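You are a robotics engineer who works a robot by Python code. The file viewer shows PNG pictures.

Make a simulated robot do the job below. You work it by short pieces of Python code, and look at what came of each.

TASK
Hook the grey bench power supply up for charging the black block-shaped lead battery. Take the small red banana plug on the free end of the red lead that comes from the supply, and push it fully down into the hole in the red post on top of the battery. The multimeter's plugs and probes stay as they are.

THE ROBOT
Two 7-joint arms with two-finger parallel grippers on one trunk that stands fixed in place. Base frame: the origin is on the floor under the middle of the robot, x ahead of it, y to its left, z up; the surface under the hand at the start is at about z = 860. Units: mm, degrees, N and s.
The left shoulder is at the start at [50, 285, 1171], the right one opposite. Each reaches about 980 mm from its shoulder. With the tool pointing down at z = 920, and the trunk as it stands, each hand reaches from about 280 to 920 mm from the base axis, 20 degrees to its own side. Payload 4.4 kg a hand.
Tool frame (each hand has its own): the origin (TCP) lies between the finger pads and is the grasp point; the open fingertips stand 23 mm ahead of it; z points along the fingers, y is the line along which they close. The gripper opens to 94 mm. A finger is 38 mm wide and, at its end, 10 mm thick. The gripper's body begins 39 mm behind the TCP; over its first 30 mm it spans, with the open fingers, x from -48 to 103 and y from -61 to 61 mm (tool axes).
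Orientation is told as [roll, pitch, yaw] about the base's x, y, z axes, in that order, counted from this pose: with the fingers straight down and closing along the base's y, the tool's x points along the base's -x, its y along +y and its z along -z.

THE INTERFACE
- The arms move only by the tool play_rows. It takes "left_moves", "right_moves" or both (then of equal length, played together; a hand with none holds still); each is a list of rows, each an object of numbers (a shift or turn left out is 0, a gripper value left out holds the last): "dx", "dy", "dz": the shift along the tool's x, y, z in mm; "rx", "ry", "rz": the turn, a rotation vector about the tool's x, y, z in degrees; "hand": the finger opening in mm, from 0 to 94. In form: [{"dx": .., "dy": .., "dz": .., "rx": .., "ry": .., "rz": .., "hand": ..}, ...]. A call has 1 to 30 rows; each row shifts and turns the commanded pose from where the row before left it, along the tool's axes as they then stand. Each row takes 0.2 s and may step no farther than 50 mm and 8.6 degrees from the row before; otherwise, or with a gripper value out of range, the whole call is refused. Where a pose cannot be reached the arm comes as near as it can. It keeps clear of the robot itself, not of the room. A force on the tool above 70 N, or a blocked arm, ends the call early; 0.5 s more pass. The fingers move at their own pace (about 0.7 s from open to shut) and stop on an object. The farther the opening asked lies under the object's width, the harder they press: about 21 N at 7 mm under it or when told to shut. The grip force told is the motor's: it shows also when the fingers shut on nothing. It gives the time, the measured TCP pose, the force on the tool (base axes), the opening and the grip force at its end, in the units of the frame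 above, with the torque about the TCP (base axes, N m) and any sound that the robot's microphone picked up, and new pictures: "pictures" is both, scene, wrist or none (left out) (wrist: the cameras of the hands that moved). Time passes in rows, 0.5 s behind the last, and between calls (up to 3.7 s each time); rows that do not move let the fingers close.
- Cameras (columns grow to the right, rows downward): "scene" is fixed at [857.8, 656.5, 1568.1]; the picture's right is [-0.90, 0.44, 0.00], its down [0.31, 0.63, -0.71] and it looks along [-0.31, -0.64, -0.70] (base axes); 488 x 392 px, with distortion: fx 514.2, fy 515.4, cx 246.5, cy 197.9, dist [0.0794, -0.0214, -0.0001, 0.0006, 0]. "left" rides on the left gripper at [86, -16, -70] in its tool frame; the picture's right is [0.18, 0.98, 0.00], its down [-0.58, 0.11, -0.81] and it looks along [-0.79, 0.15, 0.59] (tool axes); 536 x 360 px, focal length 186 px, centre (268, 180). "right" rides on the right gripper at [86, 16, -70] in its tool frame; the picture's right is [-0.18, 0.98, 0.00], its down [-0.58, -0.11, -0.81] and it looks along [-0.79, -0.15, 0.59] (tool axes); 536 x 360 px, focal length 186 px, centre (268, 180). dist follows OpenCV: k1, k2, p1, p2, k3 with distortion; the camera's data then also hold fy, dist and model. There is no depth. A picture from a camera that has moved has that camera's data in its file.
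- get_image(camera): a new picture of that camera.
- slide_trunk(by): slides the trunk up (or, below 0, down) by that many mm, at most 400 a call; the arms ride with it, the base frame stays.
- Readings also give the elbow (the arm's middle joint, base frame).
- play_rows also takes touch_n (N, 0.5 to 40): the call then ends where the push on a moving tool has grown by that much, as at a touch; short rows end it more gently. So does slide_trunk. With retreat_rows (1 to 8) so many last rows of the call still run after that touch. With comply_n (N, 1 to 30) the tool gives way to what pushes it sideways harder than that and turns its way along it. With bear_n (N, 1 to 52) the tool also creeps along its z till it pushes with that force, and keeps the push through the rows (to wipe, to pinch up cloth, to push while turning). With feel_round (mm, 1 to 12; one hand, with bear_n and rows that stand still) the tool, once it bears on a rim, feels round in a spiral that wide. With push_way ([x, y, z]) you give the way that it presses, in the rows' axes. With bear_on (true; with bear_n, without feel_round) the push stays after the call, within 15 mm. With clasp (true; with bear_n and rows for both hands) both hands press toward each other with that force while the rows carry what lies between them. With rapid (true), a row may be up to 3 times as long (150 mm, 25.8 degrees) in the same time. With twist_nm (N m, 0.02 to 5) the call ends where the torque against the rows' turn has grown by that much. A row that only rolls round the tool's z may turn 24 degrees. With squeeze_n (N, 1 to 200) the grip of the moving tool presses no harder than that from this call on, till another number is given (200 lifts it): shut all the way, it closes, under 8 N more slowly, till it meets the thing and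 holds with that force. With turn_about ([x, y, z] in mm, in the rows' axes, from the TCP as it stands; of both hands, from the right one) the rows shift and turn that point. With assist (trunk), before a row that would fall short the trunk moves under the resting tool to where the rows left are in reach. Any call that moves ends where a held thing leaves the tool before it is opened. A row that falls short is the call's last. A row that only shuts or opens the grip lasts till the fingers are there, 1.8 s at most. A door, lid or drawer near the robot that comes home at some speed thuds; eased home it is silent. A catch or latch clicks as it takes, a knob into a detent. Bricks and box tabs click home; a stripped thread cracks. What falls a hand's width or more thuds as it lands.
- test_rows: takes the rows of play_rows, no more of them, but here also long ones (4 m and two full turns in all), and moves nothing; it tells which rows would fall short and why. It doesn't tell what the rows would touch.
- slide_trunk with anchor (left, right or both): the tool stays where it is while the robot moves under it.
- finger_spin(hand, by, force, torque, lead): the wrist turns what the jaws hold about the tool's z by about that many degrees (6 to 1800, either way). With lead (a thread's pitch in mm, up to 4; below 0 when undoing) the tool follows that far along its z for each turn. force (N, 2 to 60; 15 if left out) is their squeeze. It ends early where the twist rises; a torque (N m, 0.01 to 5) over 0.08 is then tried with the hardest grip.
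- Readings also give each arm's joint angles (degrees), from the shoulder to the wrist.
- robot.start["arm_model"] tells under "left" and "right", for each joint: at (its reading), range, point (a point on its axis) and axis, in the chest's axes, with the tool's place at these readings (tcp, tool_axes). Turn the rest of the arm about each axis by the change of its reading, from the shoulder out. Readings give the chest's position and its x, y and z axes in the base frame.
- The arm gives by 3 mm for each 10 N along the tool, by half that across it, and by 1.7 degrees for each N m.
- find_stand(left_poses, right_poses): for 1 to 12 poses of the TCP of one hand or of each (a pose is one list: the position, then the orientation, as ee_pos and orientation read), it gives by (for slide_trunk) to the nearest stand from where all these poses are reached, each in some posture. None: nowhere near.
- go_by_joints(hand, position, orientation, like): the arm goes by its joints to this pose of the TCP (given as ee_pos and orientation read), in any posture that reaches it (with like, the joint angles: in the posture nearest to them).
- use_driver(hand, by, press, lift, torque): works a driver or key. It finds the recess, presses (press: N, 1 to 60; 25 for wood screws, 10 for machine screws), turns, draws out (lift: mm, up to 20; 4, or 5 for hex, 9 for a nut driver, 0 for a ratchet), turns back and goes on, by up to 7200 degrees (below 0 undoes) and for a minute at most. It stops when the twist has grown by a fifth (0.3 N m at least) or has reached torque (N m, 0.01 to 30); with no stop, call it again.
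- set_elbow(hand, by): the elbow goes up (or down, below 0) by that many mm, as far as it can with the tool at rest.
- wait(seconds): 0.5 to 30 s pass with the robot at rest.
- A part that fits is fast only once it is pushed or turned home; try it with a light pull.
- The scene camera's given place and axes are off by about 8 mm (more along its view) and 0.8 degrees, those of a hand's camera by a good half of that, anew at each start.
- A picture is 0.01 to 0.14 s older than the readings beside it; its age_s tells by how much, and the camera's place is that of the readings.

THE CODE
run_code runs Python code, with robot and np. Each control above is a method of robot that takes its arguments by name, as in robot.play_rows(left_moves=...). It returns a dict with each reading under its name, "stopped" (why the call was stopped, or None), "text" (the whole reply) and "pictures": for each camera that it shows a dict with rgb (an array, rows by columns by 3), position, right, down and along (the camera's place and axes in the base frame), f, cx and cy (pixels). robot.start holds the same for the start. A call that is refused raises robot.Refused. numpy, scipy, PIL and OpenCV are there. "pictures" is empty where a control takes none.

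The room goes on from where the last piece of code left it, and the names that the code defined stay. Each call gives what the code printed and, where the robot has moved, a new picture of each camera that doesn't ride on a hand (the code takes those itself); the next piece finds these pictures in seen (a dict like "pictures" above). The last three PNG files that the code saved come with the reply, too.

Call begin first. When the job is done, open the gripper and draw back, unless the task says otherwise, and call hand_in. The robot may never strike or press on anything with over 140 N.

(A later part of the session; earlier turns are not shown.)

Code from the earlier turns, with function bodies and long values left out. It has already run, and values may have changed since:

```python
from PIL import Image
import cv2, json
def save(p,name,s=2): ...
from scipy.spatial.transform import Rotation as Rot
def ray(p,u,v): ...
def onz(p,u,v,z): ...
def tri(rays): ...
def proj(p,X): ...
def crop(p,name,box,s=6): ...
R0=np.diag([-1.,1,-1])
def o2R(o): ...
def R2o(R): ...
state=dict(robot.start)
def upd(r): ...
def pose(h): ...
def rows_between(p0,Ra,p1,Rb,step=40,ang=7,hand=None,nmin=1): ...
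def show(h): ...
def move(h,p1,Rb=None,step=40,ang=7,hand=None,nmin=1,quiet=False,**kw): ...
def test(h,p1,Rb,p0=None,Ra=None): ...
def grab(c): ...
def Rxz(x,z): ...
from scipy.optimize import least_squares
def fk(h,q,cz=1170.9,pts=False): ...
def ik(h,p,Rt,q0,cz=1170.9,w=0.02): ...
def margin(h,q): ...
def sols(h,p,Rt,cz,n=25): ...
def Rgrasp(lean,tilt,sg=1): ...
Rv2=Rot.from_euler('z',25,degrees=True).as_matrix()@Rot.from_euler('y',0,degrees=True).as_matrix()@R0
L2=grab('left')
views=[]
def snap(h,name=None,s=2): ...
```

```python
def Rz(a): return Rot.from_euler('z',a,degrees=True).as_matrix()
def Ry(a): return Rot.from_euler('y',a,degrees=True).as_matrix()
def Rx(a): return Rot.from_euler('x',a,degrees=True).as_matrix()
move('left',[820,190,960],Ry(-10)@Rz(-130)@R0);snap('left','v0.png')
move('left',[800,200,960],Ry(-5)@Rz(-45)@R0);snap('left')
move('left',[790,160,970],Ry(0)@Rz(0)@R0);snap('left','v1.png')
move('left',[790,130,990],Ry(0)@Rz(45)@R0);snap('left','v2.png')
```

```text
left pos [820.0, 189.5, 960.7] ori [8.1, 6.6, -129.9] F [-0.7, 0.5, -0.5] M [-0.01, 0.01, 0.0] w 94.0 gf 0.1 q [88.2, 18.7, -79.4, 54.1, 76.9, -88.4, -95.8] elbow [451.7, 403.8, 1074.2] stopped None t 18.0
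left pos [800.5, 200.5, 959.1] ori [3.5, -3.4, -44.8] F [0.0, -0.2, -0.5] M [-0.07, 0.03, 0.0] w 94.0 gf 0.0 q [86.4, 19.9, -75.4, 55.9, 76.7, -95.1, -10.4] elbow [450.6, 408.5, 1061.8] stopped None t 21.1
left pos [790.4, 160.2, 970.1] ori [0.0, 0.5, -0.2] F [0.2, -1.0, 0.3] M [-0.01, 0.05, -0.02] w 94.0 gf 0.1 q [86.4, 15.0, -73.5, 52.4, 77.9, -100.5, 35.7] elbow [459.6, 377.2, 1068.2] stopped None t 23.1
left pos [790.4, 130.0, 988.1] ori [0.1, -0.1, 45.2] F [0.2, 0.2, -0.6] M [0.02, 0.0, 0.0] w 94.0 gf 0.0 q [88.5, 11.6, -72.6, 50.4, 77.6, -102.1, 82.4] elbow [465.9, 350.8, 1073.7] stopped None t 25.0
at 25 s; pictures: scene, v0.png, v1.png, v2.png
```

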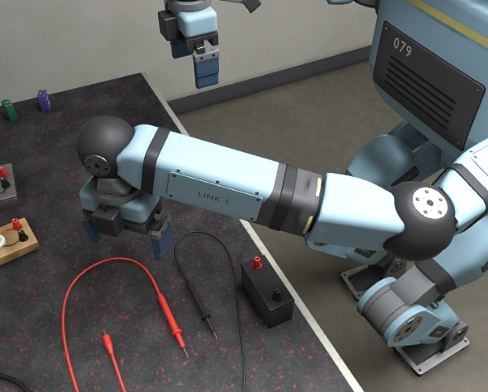

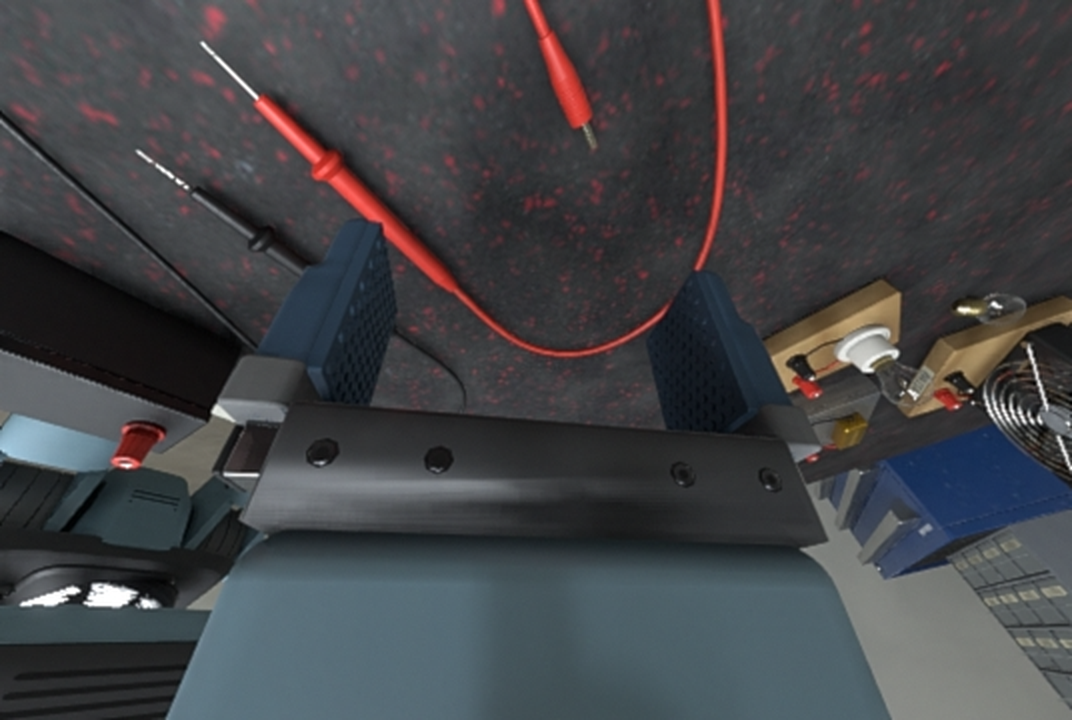

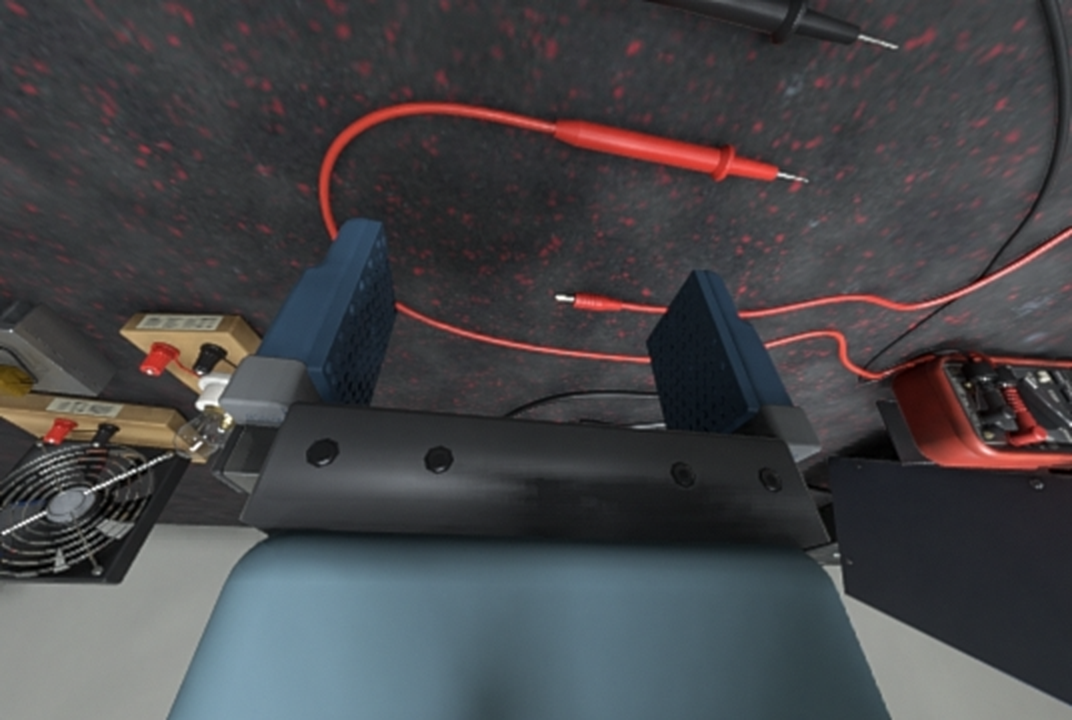

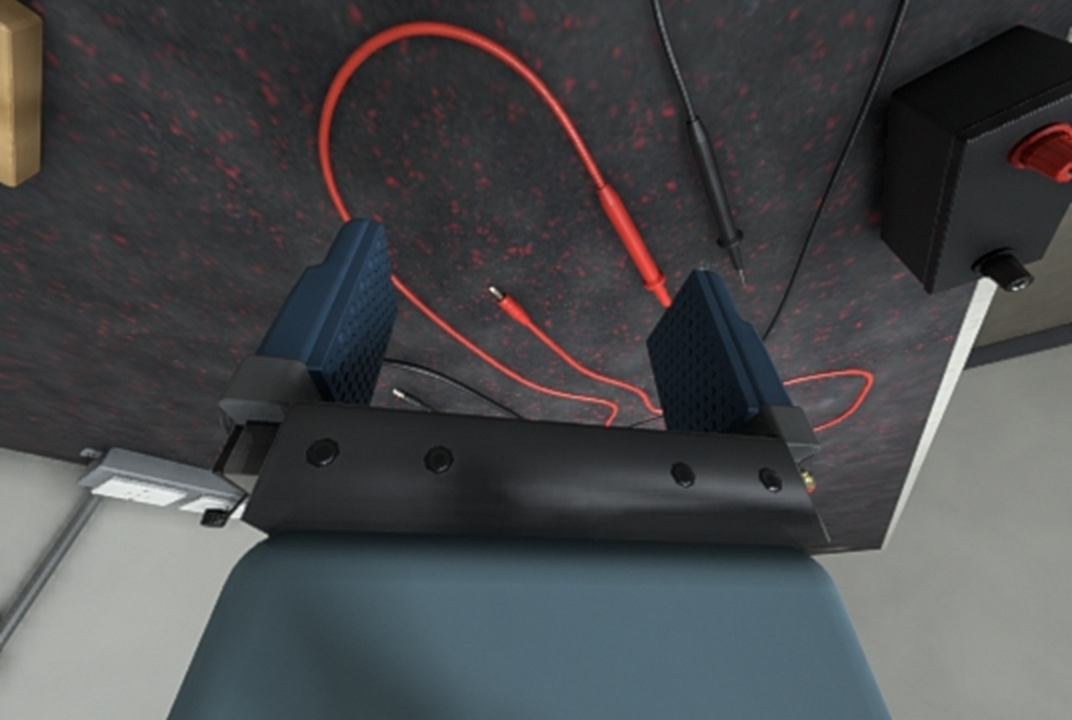

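```python
def corr(p,c):
    # c: translation (cam axes), rotvec deg (cam axes)
    Rc=np.column_stack([p['right'],p['down'],p['along']])
    q=dict(p);q['position']=np.array(p['position'])+Rc@c[:3]
    Rn=Rc@Rot.from_rotvec(c[3:6],degrees=True).as_matrix()
    q['right'],q['down'],q['along']=Rn.T
    return q
def projN(p,X):
    d=X-p['position'];w=d@p['along']
    return np.stack([p['f']*(d@p['right'])/w+p['cx'],p['f']*(d@p['down'])/w+p['cy']],-1),w
def onzN(p,uv,z):
    d=((uv[:,0:1]-p['cx'])/p['f'])*p['right']+((uv[:,1:2]-p['cy'])/p['f'])*p['down']+p['along']
    return p['position']+d*((z-p['position'][2])/d[:,2:3])
gm=np.ones((360,536),np.uint8)
cv2.fillPoly(gm,[np.array([(0,205),(100,205),(110,175),(165,105),(197,105),(203,155),(192,198),(328,208),(318,170),(345,130),(362,130),(412,200),(536,205),(536,360),(0,360)])],0)
def rect(p,z,box,res=0.6,mask=gm):
    xs=np.arange(box[0],box[1],res);ys=np.arange(box[2],box[3],res)
    X=np.stack(list(np.meshgrid(xs,ys))+[np.full((len(ys),len(xs)),z)],-1)
    uv,w=projN(p,X);uv=uv.astype(np.float32)
    im=cv2.remap(np.asarray(p['rgb']).astype(np.uint8),uv[...,0],uv[...,1],cv2.INTER_CUBIC)
    m=cv2.remap(mask,uv[...,0],uv[...,1],cv2.INTER_NEAREST)*(w>0)*(np.linalg.norm(X-p['position'],axis=-1)<2.0*(p['position'][2]-z))
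    return im,m.astype(np.uint8),X
def matches(vs,c,z,box,sr=14,mask=gm):
    Rs=[]
    for p in vs:
        pc=corr(p,c);im,m,X=rect(pc,z,box,mask=mask)
        red=im[...,0].astype(np.float32)-im[...,1]
        big=cv2.morphologyEx((red>95).astype(np.uint8),cv2.MORPH_OPEN,np.ones((3,3)))
        n,lab,st,_=cv2.connectedComponentsWithStats(big)
        big=np.isin(lab,[i for i in range(1,n) if st[i,4]>250]).astype(np.uint8)
        m=m*(1-cv2.dilate(big,np.ones((9,9))))
        Rs.append((cv2.GaussianBlur(red,(0,0),1.0),m,X,pc))
    out=[];h=20
    for i in range(len(vs)):
        for j in range(i+1,len(vs)):
            a,ma,X,pa=Rs[i];b,mb,_,pb=Rs[j]
            for y in range(h+sr,a.shape[0]-h-sr,25):
                for x in range(h+sr,a.shape[1]-h-sr,25):
                    if not(ma[y-h:y+h+1,x-h:x+h+1].all() and mb[y-h-4:y+h+5,x-h-4:x+h+5].all()): continue
                    s=cv2.matchTemplate(b[y-h-sr:y+h+sr+1,x-h-sr:x+h+sr+1],a[y-h:y+h+1,x-h:x+h+1],cv2.TM_CCOEFF_NORMED)
                    _,mx,_,(u,v)=cv2.minMaxLoc(s)
                    if mx<0.75 or u in(0,2*sr) or v in(0,2*sr): continue
                    du=0.5*(s[v,u-1]-s[v,u+1])/(s[v,u-1]-2*mx+s[v,u+1]);dv=0.5*(s[v-1,u]-s[v+1,u])/(s[v-1,u]-2*mx+s[v+1,u])
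                    Xa=X[y,x];Xb=Xa+0.6*np.array([u+du-sr,v+dv-sr,0])
                    out.append((i,j,*projN(pa,Xa)[0],*projN(pb,Xb)[0]))
    return np.array(out)
def calib(vs,box,c0=np.zeros(6),z0=860.,mask=gm):
    c=np.r_[c0,z0]
    for it in range(2):
        M=matches(vs,c[:6],c[6],box,sr=20 if it==0 else 8,mask=mask)
        def f(c):
            P=[corr(p,c[:6]) for p in vs];A=np.zeros((len(M),3));B=A.copy()
            for k,p in enumerate(P):
                s=M[:,0]==k;A[s]=onzN(p,M[s,2:4],c[6]);s=M[:,1]==k;B[s]=onzN(p,M[s,4:6],c[6])
            return np.r_[(A-B)[:,:2].ravel(),c[:3]/8,c[3:6]/1,(c[6]-860)/10]
        e0=f(c);s=least_squares(f,c,loss='soft_l1',f_scale=0.5);c=s.x
        print(len(M),np.median(abs(e0)),np.median(abs(s.fun)),np.round(c,2).tolist())
    return c
cL=calib(views,(660,1000,30,380))
```

```text
1407 1.2077772925350416 0.771103339482579 [2.7, -2.15, 1.42, 0.06, -0.55, 0.22, 857.54]
1506 0.7964270617287639 0.8243942665238819 [2.32, -2.12, 1.64, 0.09, -0.5, 0.34, 857.56]
at 25 s; pictures: none, as the robot has not moved
```

```python
def calib2(vs,box,c0,mask=gm,sp=0.5,sa=0.2):
    M=matches(vs,c0[:6],c0[6],box,sr=8,mask=mask);n=len(vs)
    def f(c):
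        P=[corr(corr(p,c[:6]),c[7+6*k:13+6*k]) for k,p in enumerate(vs)];A=np.zeros((len(M),3));B=A.copy()
        for k,p in enumerate(P):
            s=M[:,0]==k;A[s]=onzN(p,M[s,2:4],c[6]);s=M[:,1]==k;B[s]=onzN(p,M[s,4:6],c[6])
        pv=c[7:].reshape(n,6)
        return np.r_[(A-B)[:,:2].ravel(),c[:3]/8,c[3:6]/1,(c[6]-860)/10,(pv[:,:3]/sp).ravel()*.5,(pv[:,3:]/sa).ravel()*.5]
    s=least_squares(f,np.r_[c0,np.zeros(6*n)],loss='soft_l1',f_scale=0.7)
    print(len(M),np.median(abs(s.fun)),np.round(s.x[:7],2).tolist());print(np.round(s.x[7:].reshape(n,6),2).tolist())
    return s.x
cc=calib2(views,(660,1000,30,380),cL)
V=[corr(corr(p,cc[:6]),cc[7+6*k:13+6*k]) for k,p in enumerate(views)]
ims=[]
for k in range(7):
    im,m,X=rect(V[k],cc[6]+4.5,(850,890,165,245),res=0.2);ims.append(im)
Image.fromarray(np.hstack(ims)).save('a.png')
```

```text
1511 0.09021048456577319 [0.32, -5.18, 13.0, 0.04, -0.46, 0.88, 858.33]
[[0.93, 0.5, 2.86, -0.02, -0.01, -0.03], [-1.8, 1.68, -0.37, -0.03, 0.03, 0.09], [-0.63, 3.2, -2.34, 0.03, -0.04, 0.02], [0.75, -0.85, -1.74, -0.04, -0.03, 0.07], [-0.41, 0.03, -0.22, 0.14, 0.0, 0.01], [0.71, -1.88, 1.11, -0.05, 0.1, -0.02], [-0.09, -1.46, 2.1, -0.01, -0.11, -0.05]]
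at 25 s; pictures: a.png
```

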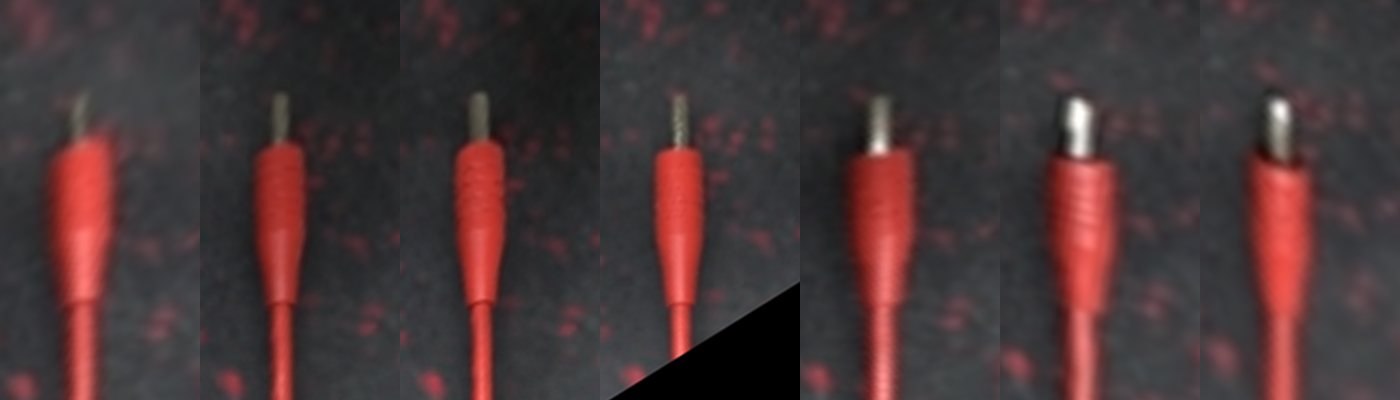

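```python
def calib3(vs,box,c0,mask=gm,sp=0.5,sa=0.2,fitf=False,M=None):
    if M is None: M=matches(vs,c0[:6],c0[6],box,sr=8,mask=mask)
    n=len(vs)
    def cams(c):
        P=[corr(corr(p,c[:6]),c[8+6*k:14+6*k]) for k,p in enumerate(vs)]
        for p in P: p['f']=p['f']+c[7]
        return P
    def f(c):
        P=cams(c);A=np.zeros((len(M),3));B=A.copy();E=np.zeros((len(M),4))
        for k,p in enumerate(P):
            s=M[:,0]==k;A[s]=onzN(p,M[s,2:4],c[6]);s=M[:,1]==k;B[s]=onzN(p,M[s,4:6],c[6])
        C=(A+B)/2
        for k,p in enumerate(P):
            s=M[:,0]==k;E[s,:2]=projN(p,C[s])[0]-M[s,2:4];s=M[:,1]==k;E[s,2:]=projN(p,C[s])[0]-M[s,4:6]
        E=E.ravel()/0.3;E=np.sign(E)*np.sqrt(2*(np.sqrt(1+E*E)-1))
        pv=c[8:].reshape(n,6)
        return np.r_[E,c[:3]/4,c[3:6]/.5,(c[6]-860)/10,c[7]/(2 if fitf else 0.001),(pv[:,:3]/sp).ravel(),(pv[:,3:]/sa).ravel()]
    s=least_squares(f,np.r_[c0[:7],0,np.zeros(6*n)])
    print(len(M),np.median(abs(s.fun))*0.3,np.round(s.x[:8],2).tolist());print(np.round(s.x[8:].reshape(n,6),2).tolist())
    return s.x,cams(s.x)
cc,V=calib3(views,(660,1000,30,380),cL,fitf=True)
cc,V=calib3(views,(660,1000,30,380),cL)
for p in views:
    t,Rt=p['tcp'];print(Rt.T@(p['position']-t),np.round(Rt.T@p['along'],4).tolist())
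ims=[]
for k in range(7):
    im,m,X=rect(V[k],cc[6]+4.5,(850,890,165,245),res=0.2);ims.append(im)
Image.fromarray(np.hstack(ims)).save('a.png')
```

```text
1511 0.03562696040575893 [0.77, -0.37, 1.08, 0.05, -0.32, 0.76, 860.25, 0.33]
[[-0.55, 0.77, -0.96, -0.03, -0.0, -0.03], [-0.15, 1.02, 0.52, -0.04, -0.03, 0.06], [0.89, 1.2, -0.19, -0.0, -0.03, 0.02], [-0.04, -0.47, -1.06, -0.01, -0.07, 0.06], [-0.23, -0.0, -0.05, 0.14, 0.02, 0.03], [0.22, -1.79, 0.8, -0.06, 0.11, 0.0], [-0.14, -0.72, 0.96, 0.0, -0.05, -0.01]]
1511 0.03691740750525006 [0.85, -0.18, 1.08, 0.04, -0.33, 0.77, 860.37, 0.0]
[[-0.57, 0.74, -0.94, -0.04, 0.01, -0.02], [-0.14, 1.05, 0.5, -0.04, -0.01, 0.07], [0.93, 1.22, -0.21, 0.01, -0.01, 0.03], [-0.06, -0.45, -1.07, 0.01, -0.05, 0.07], [-0.22, -0.08, -0.01, 0.11, 0.01, 0.02], [0.21, -1.81, 0.81, -0.07, 0.08, -0.02], [-0.13, -0.69, 0.93, 0.01, -0.09, -0.03]]
[ 85.7 -14.2 -68.5] [-0.7932, 0.1502, 0.5903]
[ 86.1 -16.9 -69.7] [-0.7915, 0.1494, 0.5926]
[ 84.8 -16.3 -69.7] [-0.7937, 0.1477, 0.5901]
[ 85.8 -15.  -69.8] [-0.7917, 0.1487, 0.5925]
[ 84.7 -15.4 -70. ] [-0.7937, 0.1467, 0.5904]
[ 85.1 -16.8 -71.9] [-0.7924, 0.1473, 0.592]
[ 87.  -15.8 -71.8] [-0.7936, 0.1477, 0.59]
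at 25 s; pictures: a.png
```

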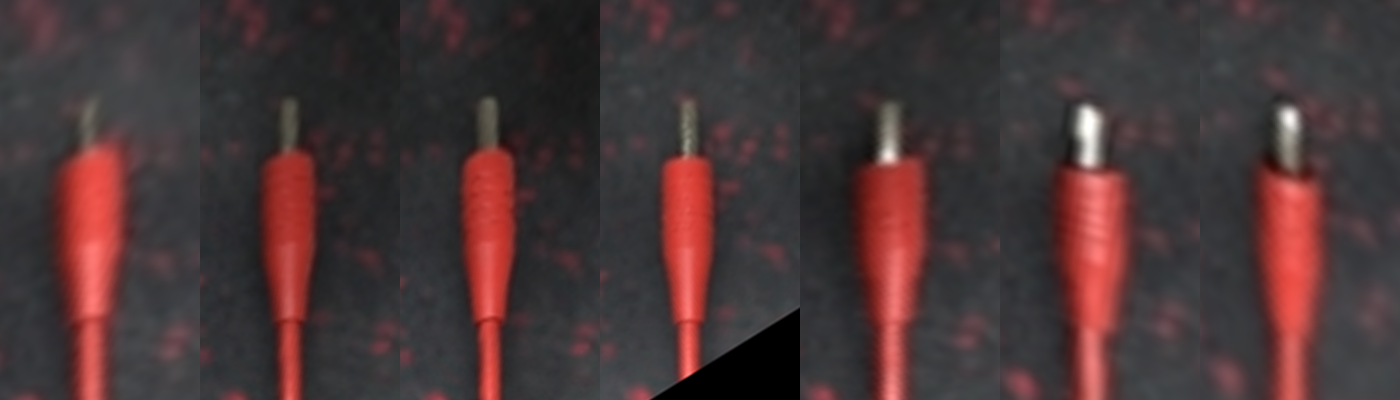

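```python
cL=cc[:7].copy()
move('left',[830,218,950],Rgrasp(8,0),hand=24)
Rg=Rgrasp(3,0)
zt=Rg[:,2]
plug=np.array([867.7,218,865.1])
pg=plug-19*zt
print(pg)
test('left',pg+[0,0,20],Rg)
test('left',pg+[0,0,-3],Rg)
```

```text
left pos [829.0, 217.5, 952.1] ori [8.4, -0.3, -90.3] F [0.8, -0.1, -0.1] M [0.0, 0.04, 0.02] w 24.0 gf 0.0 q [86.5, 19.1, -77.5, 50.6, 76.3, -89.2, -59.9] elbow [454.4, 403.1, 1069.7] stopped None t 29.3
[866.7 218.  884.1]
every row is in reach
every row is in reach
at 29 s; pictures: scene
```

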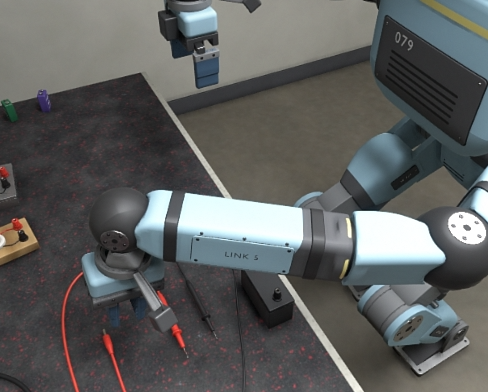

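```python
move('left',pg+[0,0,15],Rg,step=20)
p=snap('left','left.png')
from PIL import ImageDraw
def cropm(p,name,box,s=6,pts=()):
    im=Image.fromarray(np.asarray(p['rgb']).astype(np.uint8)).crop(box)
    im=im.resize((im.width*s,im.height*s),Image.BICUBIC);d=ImageDraw.Draw(im)
    for X in pts:
        u,v=(proj(p,X)+0.5-box[:2])*s;d.ellipse([u-2,v-2,u+2,v+2],fill=(0,255,0))
    im.save(name);return im
pc=corr(p,cL);t,Rt=pose('left')
cropm(pc,'a.png',(210,70,330,220),7,[t+Rt@[a,b,23] for a in(-19,19) for b in(-12,12)]+[[867.7,y,865.1] for y in (184.6,196.6,229.4)])
```

```text
left pos [867.6, 217.9, 899.7] ori [3.1, -0.1, -90.0] F [-0.7, -0.2, -0.7] M [0.0, -0.03, 0.03] w 24.0 gf 0.0 q [85.6, 5.7, -77.4, 21.9, 76.4, -87.6, -74.3] elbow [470.3, 310.3, 1060.3] stopped None t 30.6
at 31 s; pictures: scene, left.png, a.png
```

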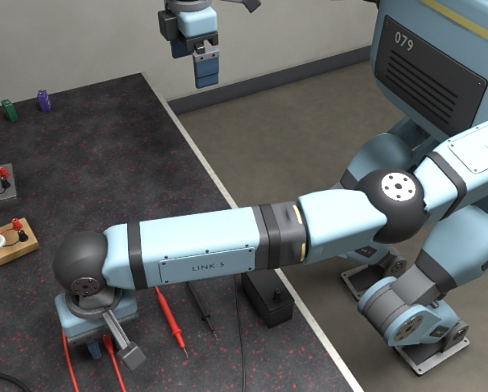

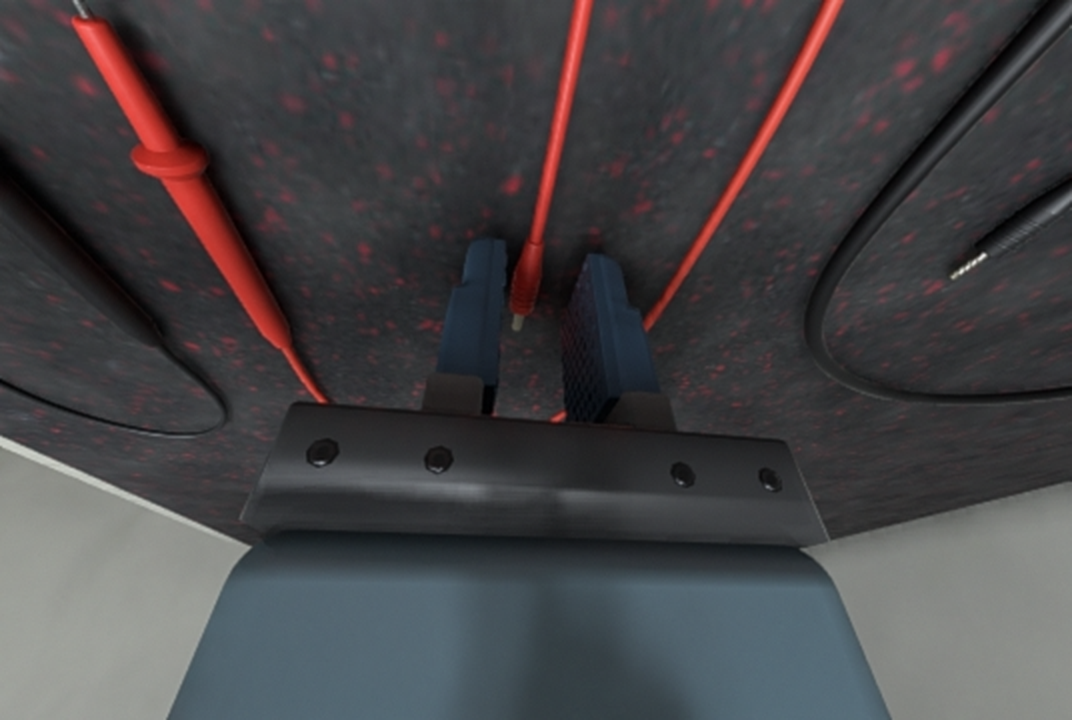

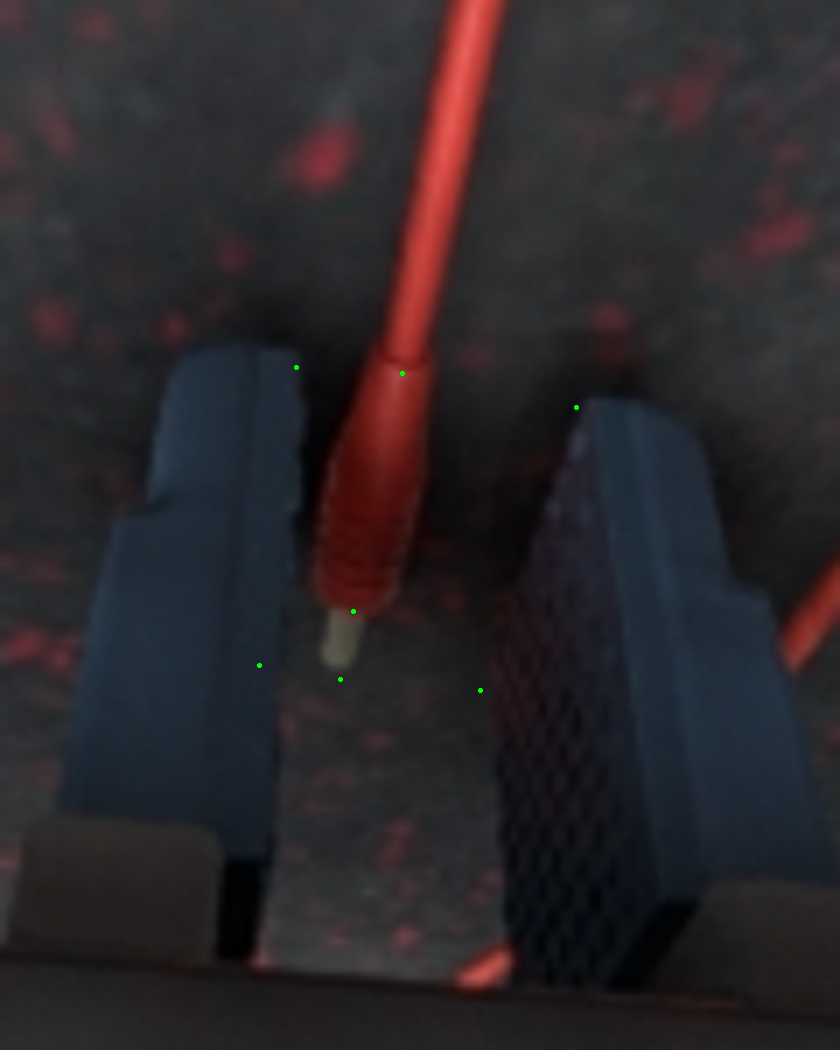

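```python
# nominal camera in tool frame = mean of all readings
Ts=[(p['tcp'][1].T@(p['position']-p['tcp'][0]),p['tcp'][1].T@np.column_stack([p['right'],p['down'],p['along']])) for p in views]
Rn=Rot.from_matrix([t[1] for t in Ts]).mean().as_matrix()
camT=corr(dict(position=np.array([86,-16,-70.]),right=Rn[:,0],down=Rn[:,1],along=Rn[:,2],f=185.8,cx=268.,cy=180.),cL)
print(camT)
def ony(p,u,v,y):
    o,d=ray(p,u,v);return o+d*(y-o[1])/d[1]
def toolview(rgb,y,name):
    xs=np.arange(-45,45,0.15);zs=np.arange(-45,40,0.15)
    XX,ZZ=np.meshgrid(xs,zs);X=np.stack([XX,np.full_like(XX,y),ZZ],-1)
    uv=projN(camT,X)[0].astype(np.float32)
    im=cv2.remap(np.asarray(rgb).astype(np.uint8),uv[...,0],uv[...,1],cv2.INTER_CUBIC)
    im=np.clip(im.astype(float)*1.8,0,255).astype(np.uint8)
    for a in(-19,0,19):
        for b in (-20,0,23): cv2.circle(im,(int((a+45)/.15),int((b+45)/.15)),2,(0,255,0),-1)
    return im
Image.fromarray(np.hstack([toolview(views[2]['rgb'],47,''),toolview(views[2]['rgb'],-47,'')])).save('a.png')
```

```text
{'position': array([ 85.4, -15. , -69.2]), 'right': array([ 0.2,  1. , -0. ]), 'down': array([-0.6,  0.1, -0.8]), 'along': array([-0.8,  0.1,  0.6]), 'f': 185.8, 'cx': 268.0, 'cy': 180.0}
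at 31 s; pictures: a.png
```

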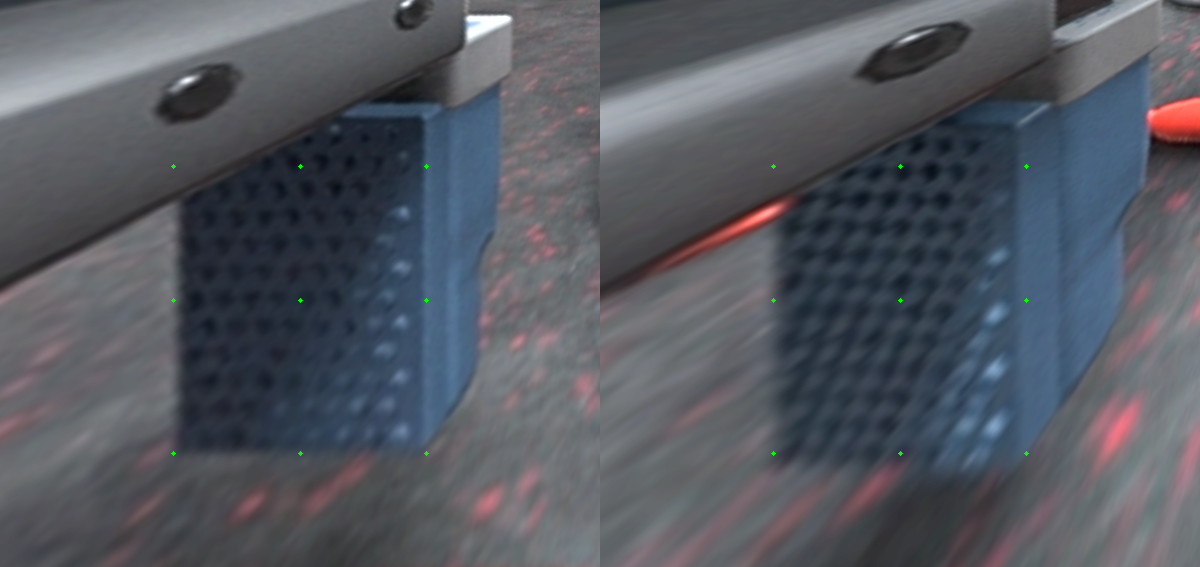

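```python
def rel(h,d=(0,0,0),rv=(0,0,0),n=1,hand=None,quiet=False,still=0,**kw):
    # d, rv in base axes
    t,Rt=pose(h);dR=Rot.from_rotvec(np.array(rv,float),degrees=True).as_matrix()
    rows=rows_between(t,Rt,t+np.array(d,float),dR@Rt,step=45,ang=8,hand=hand,nmin=n)+[{'dx':0}]*still
    r=upd(robot.play_rows(**{h+'_moves':rows},**kw))
    if not quiet: show(h)
    return r
rel('left',(-0.3,-0.5,-9),n=3,hand=19)
r=rel('left',(0,0,-9),n=14,touch_n=3);print(r['text'])
p=snap('left')
cropm(corr(p,cL),'a.png',(210,70,330,220),7)
```

```text
left pos [868.5, 216.3, 889.1] ori [3.1, -0.1, -90.0] F [0.8, 0.7, 0.3] M [0.0, -0.01, -0.02] w 19.0 gf 0.0 q [85.0, 5.6, -77.3, 21.9, 76.1, -87.0, -74.1] elbow [467.3, 305.6, 1057.9] stopped None t 31.5
left pos [868.5, 216.1, 884.9] ori [3.1, 0.0, -90.0] F [0.1, 0.0, -0.1] M [0.0, 0.03, -0.04] w 19.1 gf 0.1 q [84.7, 5.2, -77.2, 21.1, 75.8, -86.5, -74.6] elbow [470.5, 301.6, 1054.1] stopped stopped in row 14 (left hand): the force on the tool changed by as much as was asked; the commanded pose now lies on the row's line, as far along as the tool got t 34.8
clock: 34.8
left_ee_pos: [868.5, 216.1, 884.9]
left_orientation: [3.1, 0.0, -90.0]
left_contact_force: [0.1, 0.0, -0.1]
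left_moment: [0.0, 0.03, -0.04]
left_grip_width: 19.1
left_gripper_force: 0.1
left_joint angles: [84.7, 5.2, -77.2, 21.1, 75.8, -86.5, -74.6]
left_elbow: [470.5, 301.6, 1054.1]
right_ee_pos: [590.1, -74.2, 1121.9]
right_orientation: [0.0, 0.0, 0.0]
right_contact_force: [0.1, -0.5, -0.3]
right_moment: [0.01, -0.01, -0.02]
right_grip_width: 94.0
right_gripper_force: 0.1
right_joint angles: [93.7, 20.1, -67.5, 89.1, -86.6, 113.7, -109.6]
right_elbow: [449.9, -412.2, 1120.5]
left joints allow a turn about the tool's z of: [90.0, -240.0]
trunk travel left (down, up): [-169.0, 395.0]
chest position: [0.5, -0.8, 1089.0]
chest axes: [[1.0, 0.0, 0.0001], [0.0, 1.0, 0.0001], [-0.0001, -0.0001, 1.0]]
stopped in row 14 (left hand): the force on the tool changed by as much as was asked; the commanded pose now lies on the row's line, as far along as the tool got
at 35 s; pictures: scene, a.png
```

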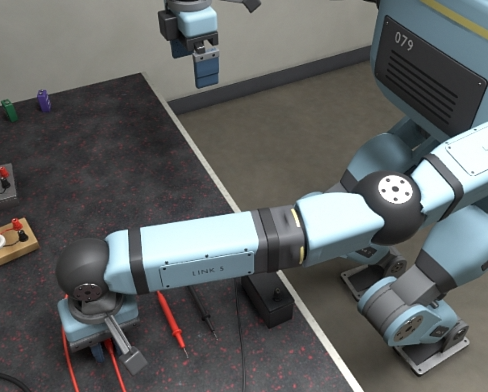

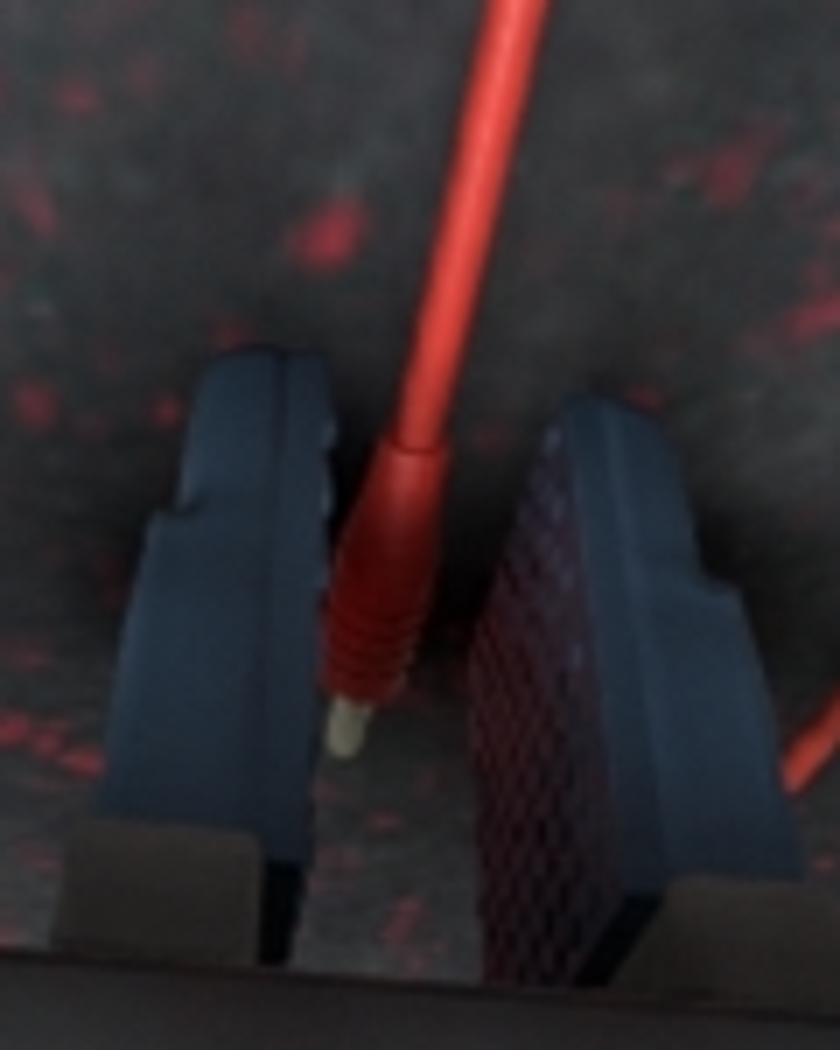

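```python
def cuv(u,v,box=(210,70),s=7): return u/s+box[0]-0.5,v/s+box[1]-0.5
for nm,(u,v) in dict(tip=(343,755),back=(417,455)).items():
    for zz in (18,19,20): print(nm,onz(camT,*cuv(u,v),zz))
def toolz(rgb,z,box=(-45,45,-25,25),res=0.1):
    xs=np.arange(box[0],box[1],res);ys=np.arange(box[2],box[3],res)
    YY,XX=np.meshgrid(ys,xs[::-1]);X=np.stack([XX,YY,np.full_like(XX,z)],-1)
    uv=projN(camT,X)[0].astype(np.float32)
    im=cv2.remap(np.asarray(rgb).astype(np.uint8),uv[...,0],uv[...,1],cv2.INTER_CUBIC)
    im=np.clip(im.astype(float)*1.5,0,255).astype(np.uint8)
    for a in(-40,-30,-19,0,19): cv2.circle(im,(int((0-box[2])/res),int((box[1]-a)/res)),2,(0,255,0),-1)
    return im
Image.fromarray(toolz(p['rgb'],19)).save('a.png')
r=upd(robot.wait(seconds=0.5));show('left')
```

```text
tip [-29.3  -1.9  18. ]
tip [-30.6  -1.7  19. ]
tip [-31.9  -1.6  20. ]
back [13.6 -1.2 18. ]
back [12.8 -1.1 19. ]
back [12.  -0.9 20. ]
left pos [868.5, 216.1, 884.9] ori [3.1, -0.1, -90.0] F [-0.7, 0.0, 0.1] M [-0.02, -0.02, 0.01] w 19.2 gf 0.1 q [84.7, 5.2, -77.2, 21.1, 75.8, -86.5, -74.5] elbow [470.5, 301.6, 1054.1] stopped None t 35.4
at 35 s; pictures: scene, a.png
```

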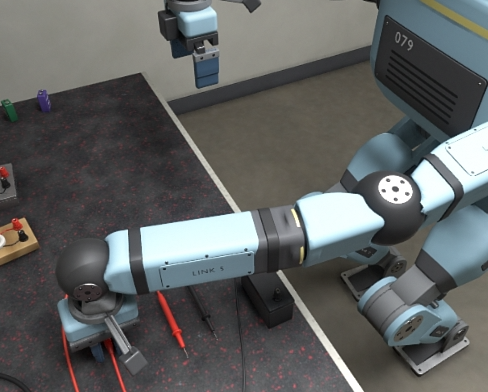

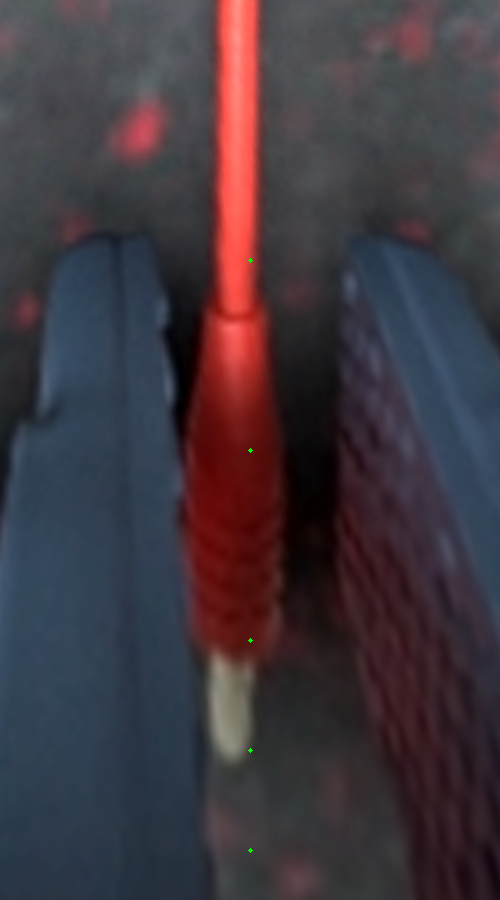

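```python
rel('left',(-1.2,2.5,1.0),n=2,hand=15,still=2)
r=rel('left',(0,0,-4),n=12,touch_n=2.5)
r=upd(robot.wait(seconds=0.5));show('left')
p=snap('left');Image.fromarray(toolz(p['rgb'],19)).save('a.png')
```

```text
left pos [866.0, 219.5, 884.2] ori [3.1, -0.1, -90.0] F [-0.4, -0.2, -0.3] M [0.03, 0.01, 0.03] w 14.7 gf 0.1 q [84.5, 6.2, -77.1, 22.7, 75.8, -86.8, -73.9] elbow [467.3, 312.1, 1057.5] stopped None t 36.2
left pos [866.2, 220.3, 882.5] ori [3.1, 0.0, -90.0] F [0.2, -0.5, 0.6] M [-0.02, -0.01, -0.02] w 14.7 gf 0.0 q [84.4, 6.3, -77.0, 23.0, 75.7, -86.8, -73.8] elbow [467.3, 313.1, 1053.4] stopped stopped in row 7 (left hand): the force on the tool changed by as much as was asked; the commanded pose now lies on the row's line, as far along as the tool got t 38.1
left pos [866.2, 220.4, 882.5] ori [3.1, -0.1, -90.0] F [0.4, -0.8, 0.6] M [0.01, -0.04, 0.04] w 14.7 gf 0.0 q [84.4, 6.4, -77.0, 23.1, 75.7, -86.8, -73.7] elbow [467.3, 313.1, 1053.4] stopped None t 38.7
at 39 s; pictures: scene, a.png
```

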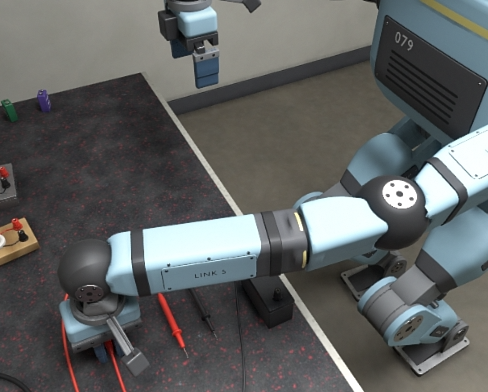

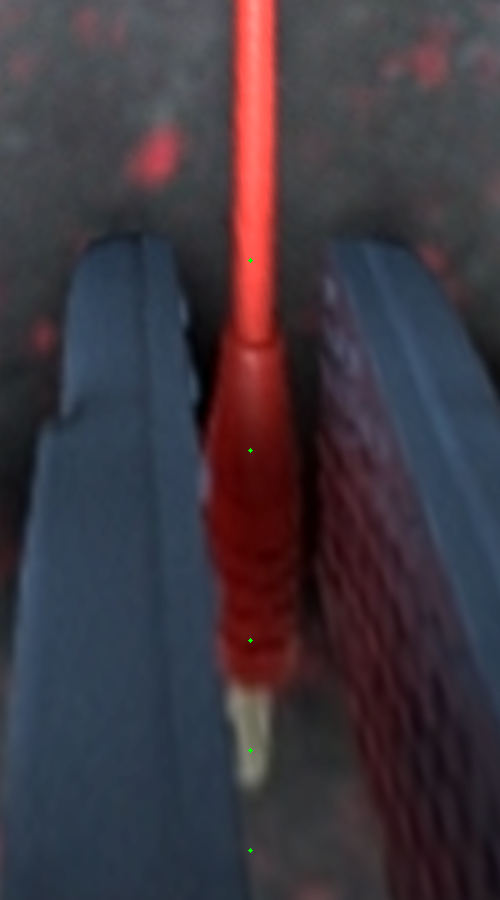

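```python
r=upd(robot.play_rows(left_moves=[{'hand':0},{'dx':0},{'dx':0}]));show('left')
p=snap('left');a=toolz(p['rgb'],19)
rel('left',(-2,0,15),n=5,still=2)
p=snap('left','left.png');b=toolz(p['rgb'],19)
Image.fromarray(np.hstack([a,b])).save('a.png')
```

```text
left pos [866.2, 220.4, 882.5] ori [3.1, -0.1, -90.0] F [0.9, -0.2, -0.2] M [0.03, 0.01, -0.02] w 8.0 gf 21.4 q [84.4, 6.4, -77.0, 23.1, 75.7, -86.8, -73.7] elbow [467.3, 313.1, 1053.4] stopped None t 39.6
left pos [865.4, 219.5, 898.7] ori [3.1, -0.1, -90.0] F [-0.2, 0.4, 0.2] M [0.0, -0.01, 0.02] w 8.0 gf 21.1 q [85.1, 7.2, -76.6, 24.8, 75.6, -88.1, -72.9] elbow [468.6, 316.1, 1057.8] stopped None t 41.1
at 41 s; pictures: scene, left.png, a.png
```

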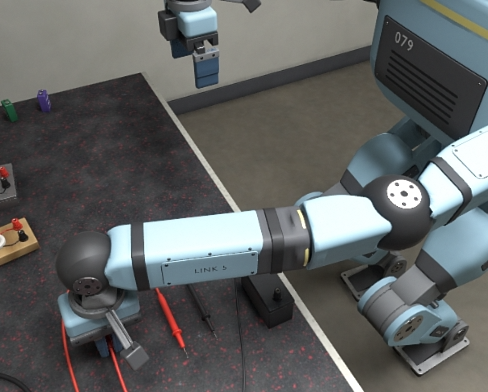

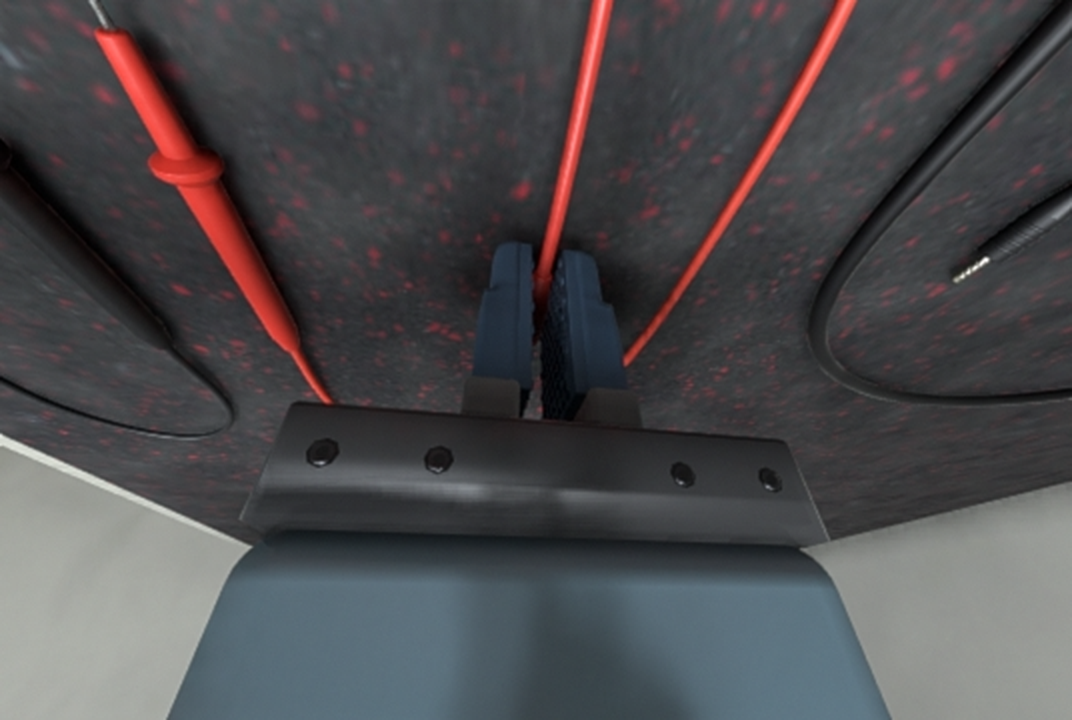

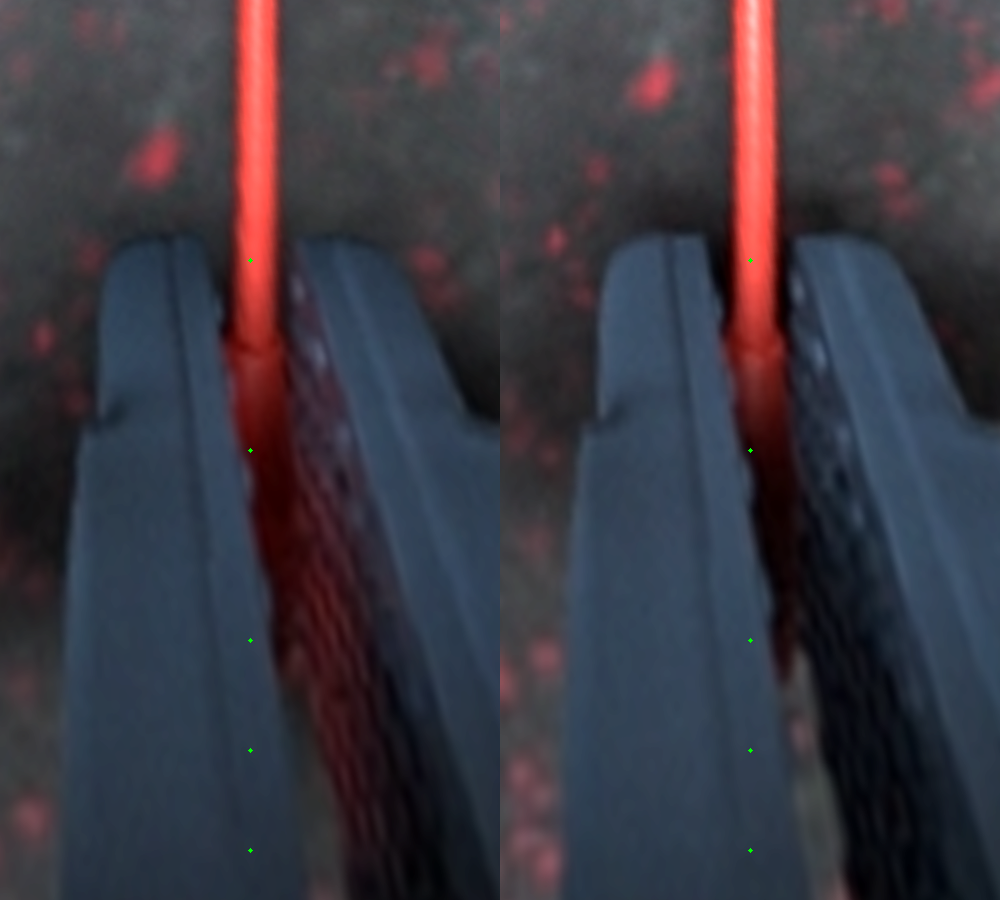

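```python
move('left',[840,250,960],step=15)
move('left',[780,270,1030],step=15)
Ri=Rxz([0,0,1],[1,0,0])
test('left',[680,270,1040],Ri)
snap('left','left.png');
```

```text
left pos [838.5, 251.8, 960.8] ori [3.1, 0.0, -90.0] F [0.2, 0.4, 0.3] M [0.0, 0.02, 0.0] w 8.0 gf 21.0 q [87.2, 16.9, -74.4, 41.2, 75.8, -94.8, -67.0] elbow [455.2, 390.4, 1074.1] stopped None t 42.5
left pos [779.9, 269.6, 1029.1] ori [3.1, 0.0, -90.0] F [0.8, 0.5, 0.1] M [0.01, 0.0, 0.01] w 8.0 gf 20.9 q [88.9, 26.7, -71.1, 60.3, 78.1, -102.9, -58.3] elbow [434.3, 457.8, 1090.8] stopped None t 44.3
every row is in reach
at 44 s; pictures: scene, left.png
```

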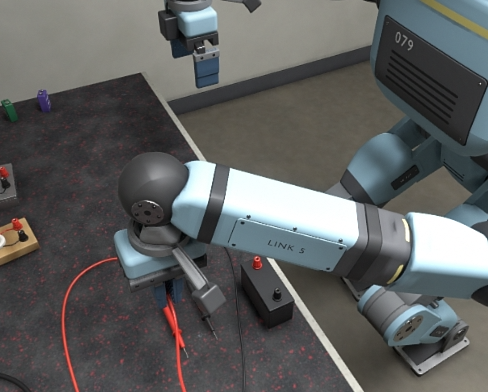

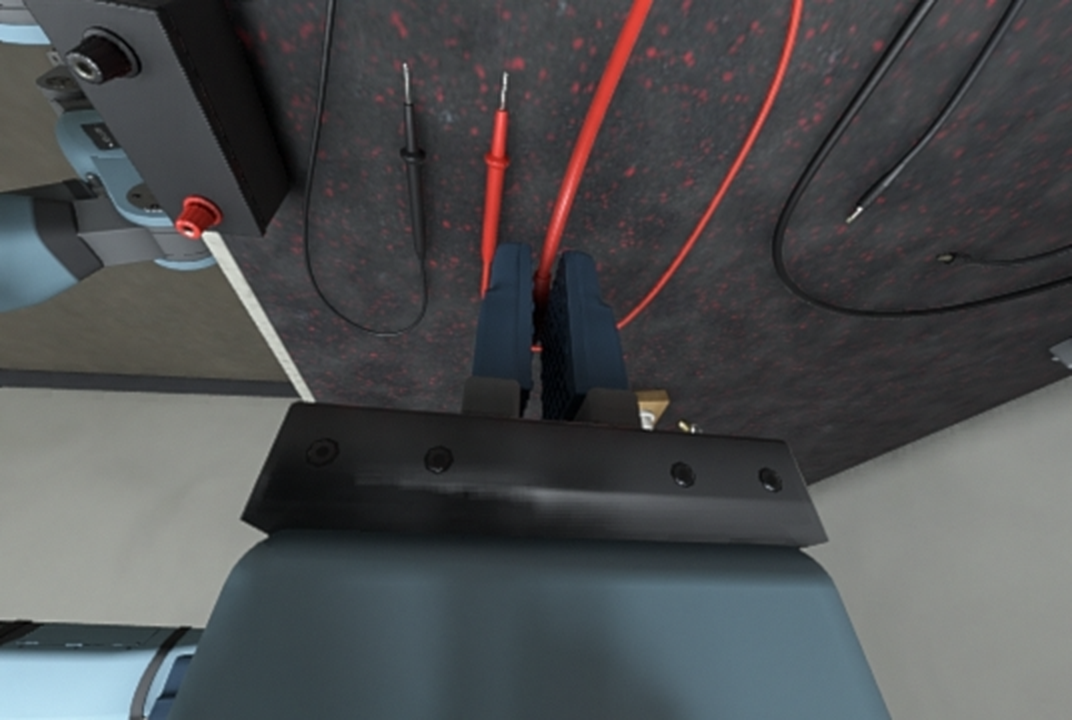

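```python
move('left',[680,270,1040],Ri,ang=5)
print(pose('left')[1].round(3).tolist())
snap('left','left.png');
```

```text
left pos [681.0, 268.7, 1037.4] ori [-41.5, 89.4, 138.4] F [0.2, 0.1, -0.8] M [0.0, 0.0, 0.01] w 8.0 gf 21.1 q [92.0, 53.2, -99.9, 115.5, -6.3, -62.6, -81.5] elbow [317.2, 609.8, 1097.7] stopped None t 49.4
[[0.008, -0.002, 1.0], [-0.007, -1.0, -0.002], [1.0, -0.007, -0.008]]
at 50 s; pictures: scene, left.png
```

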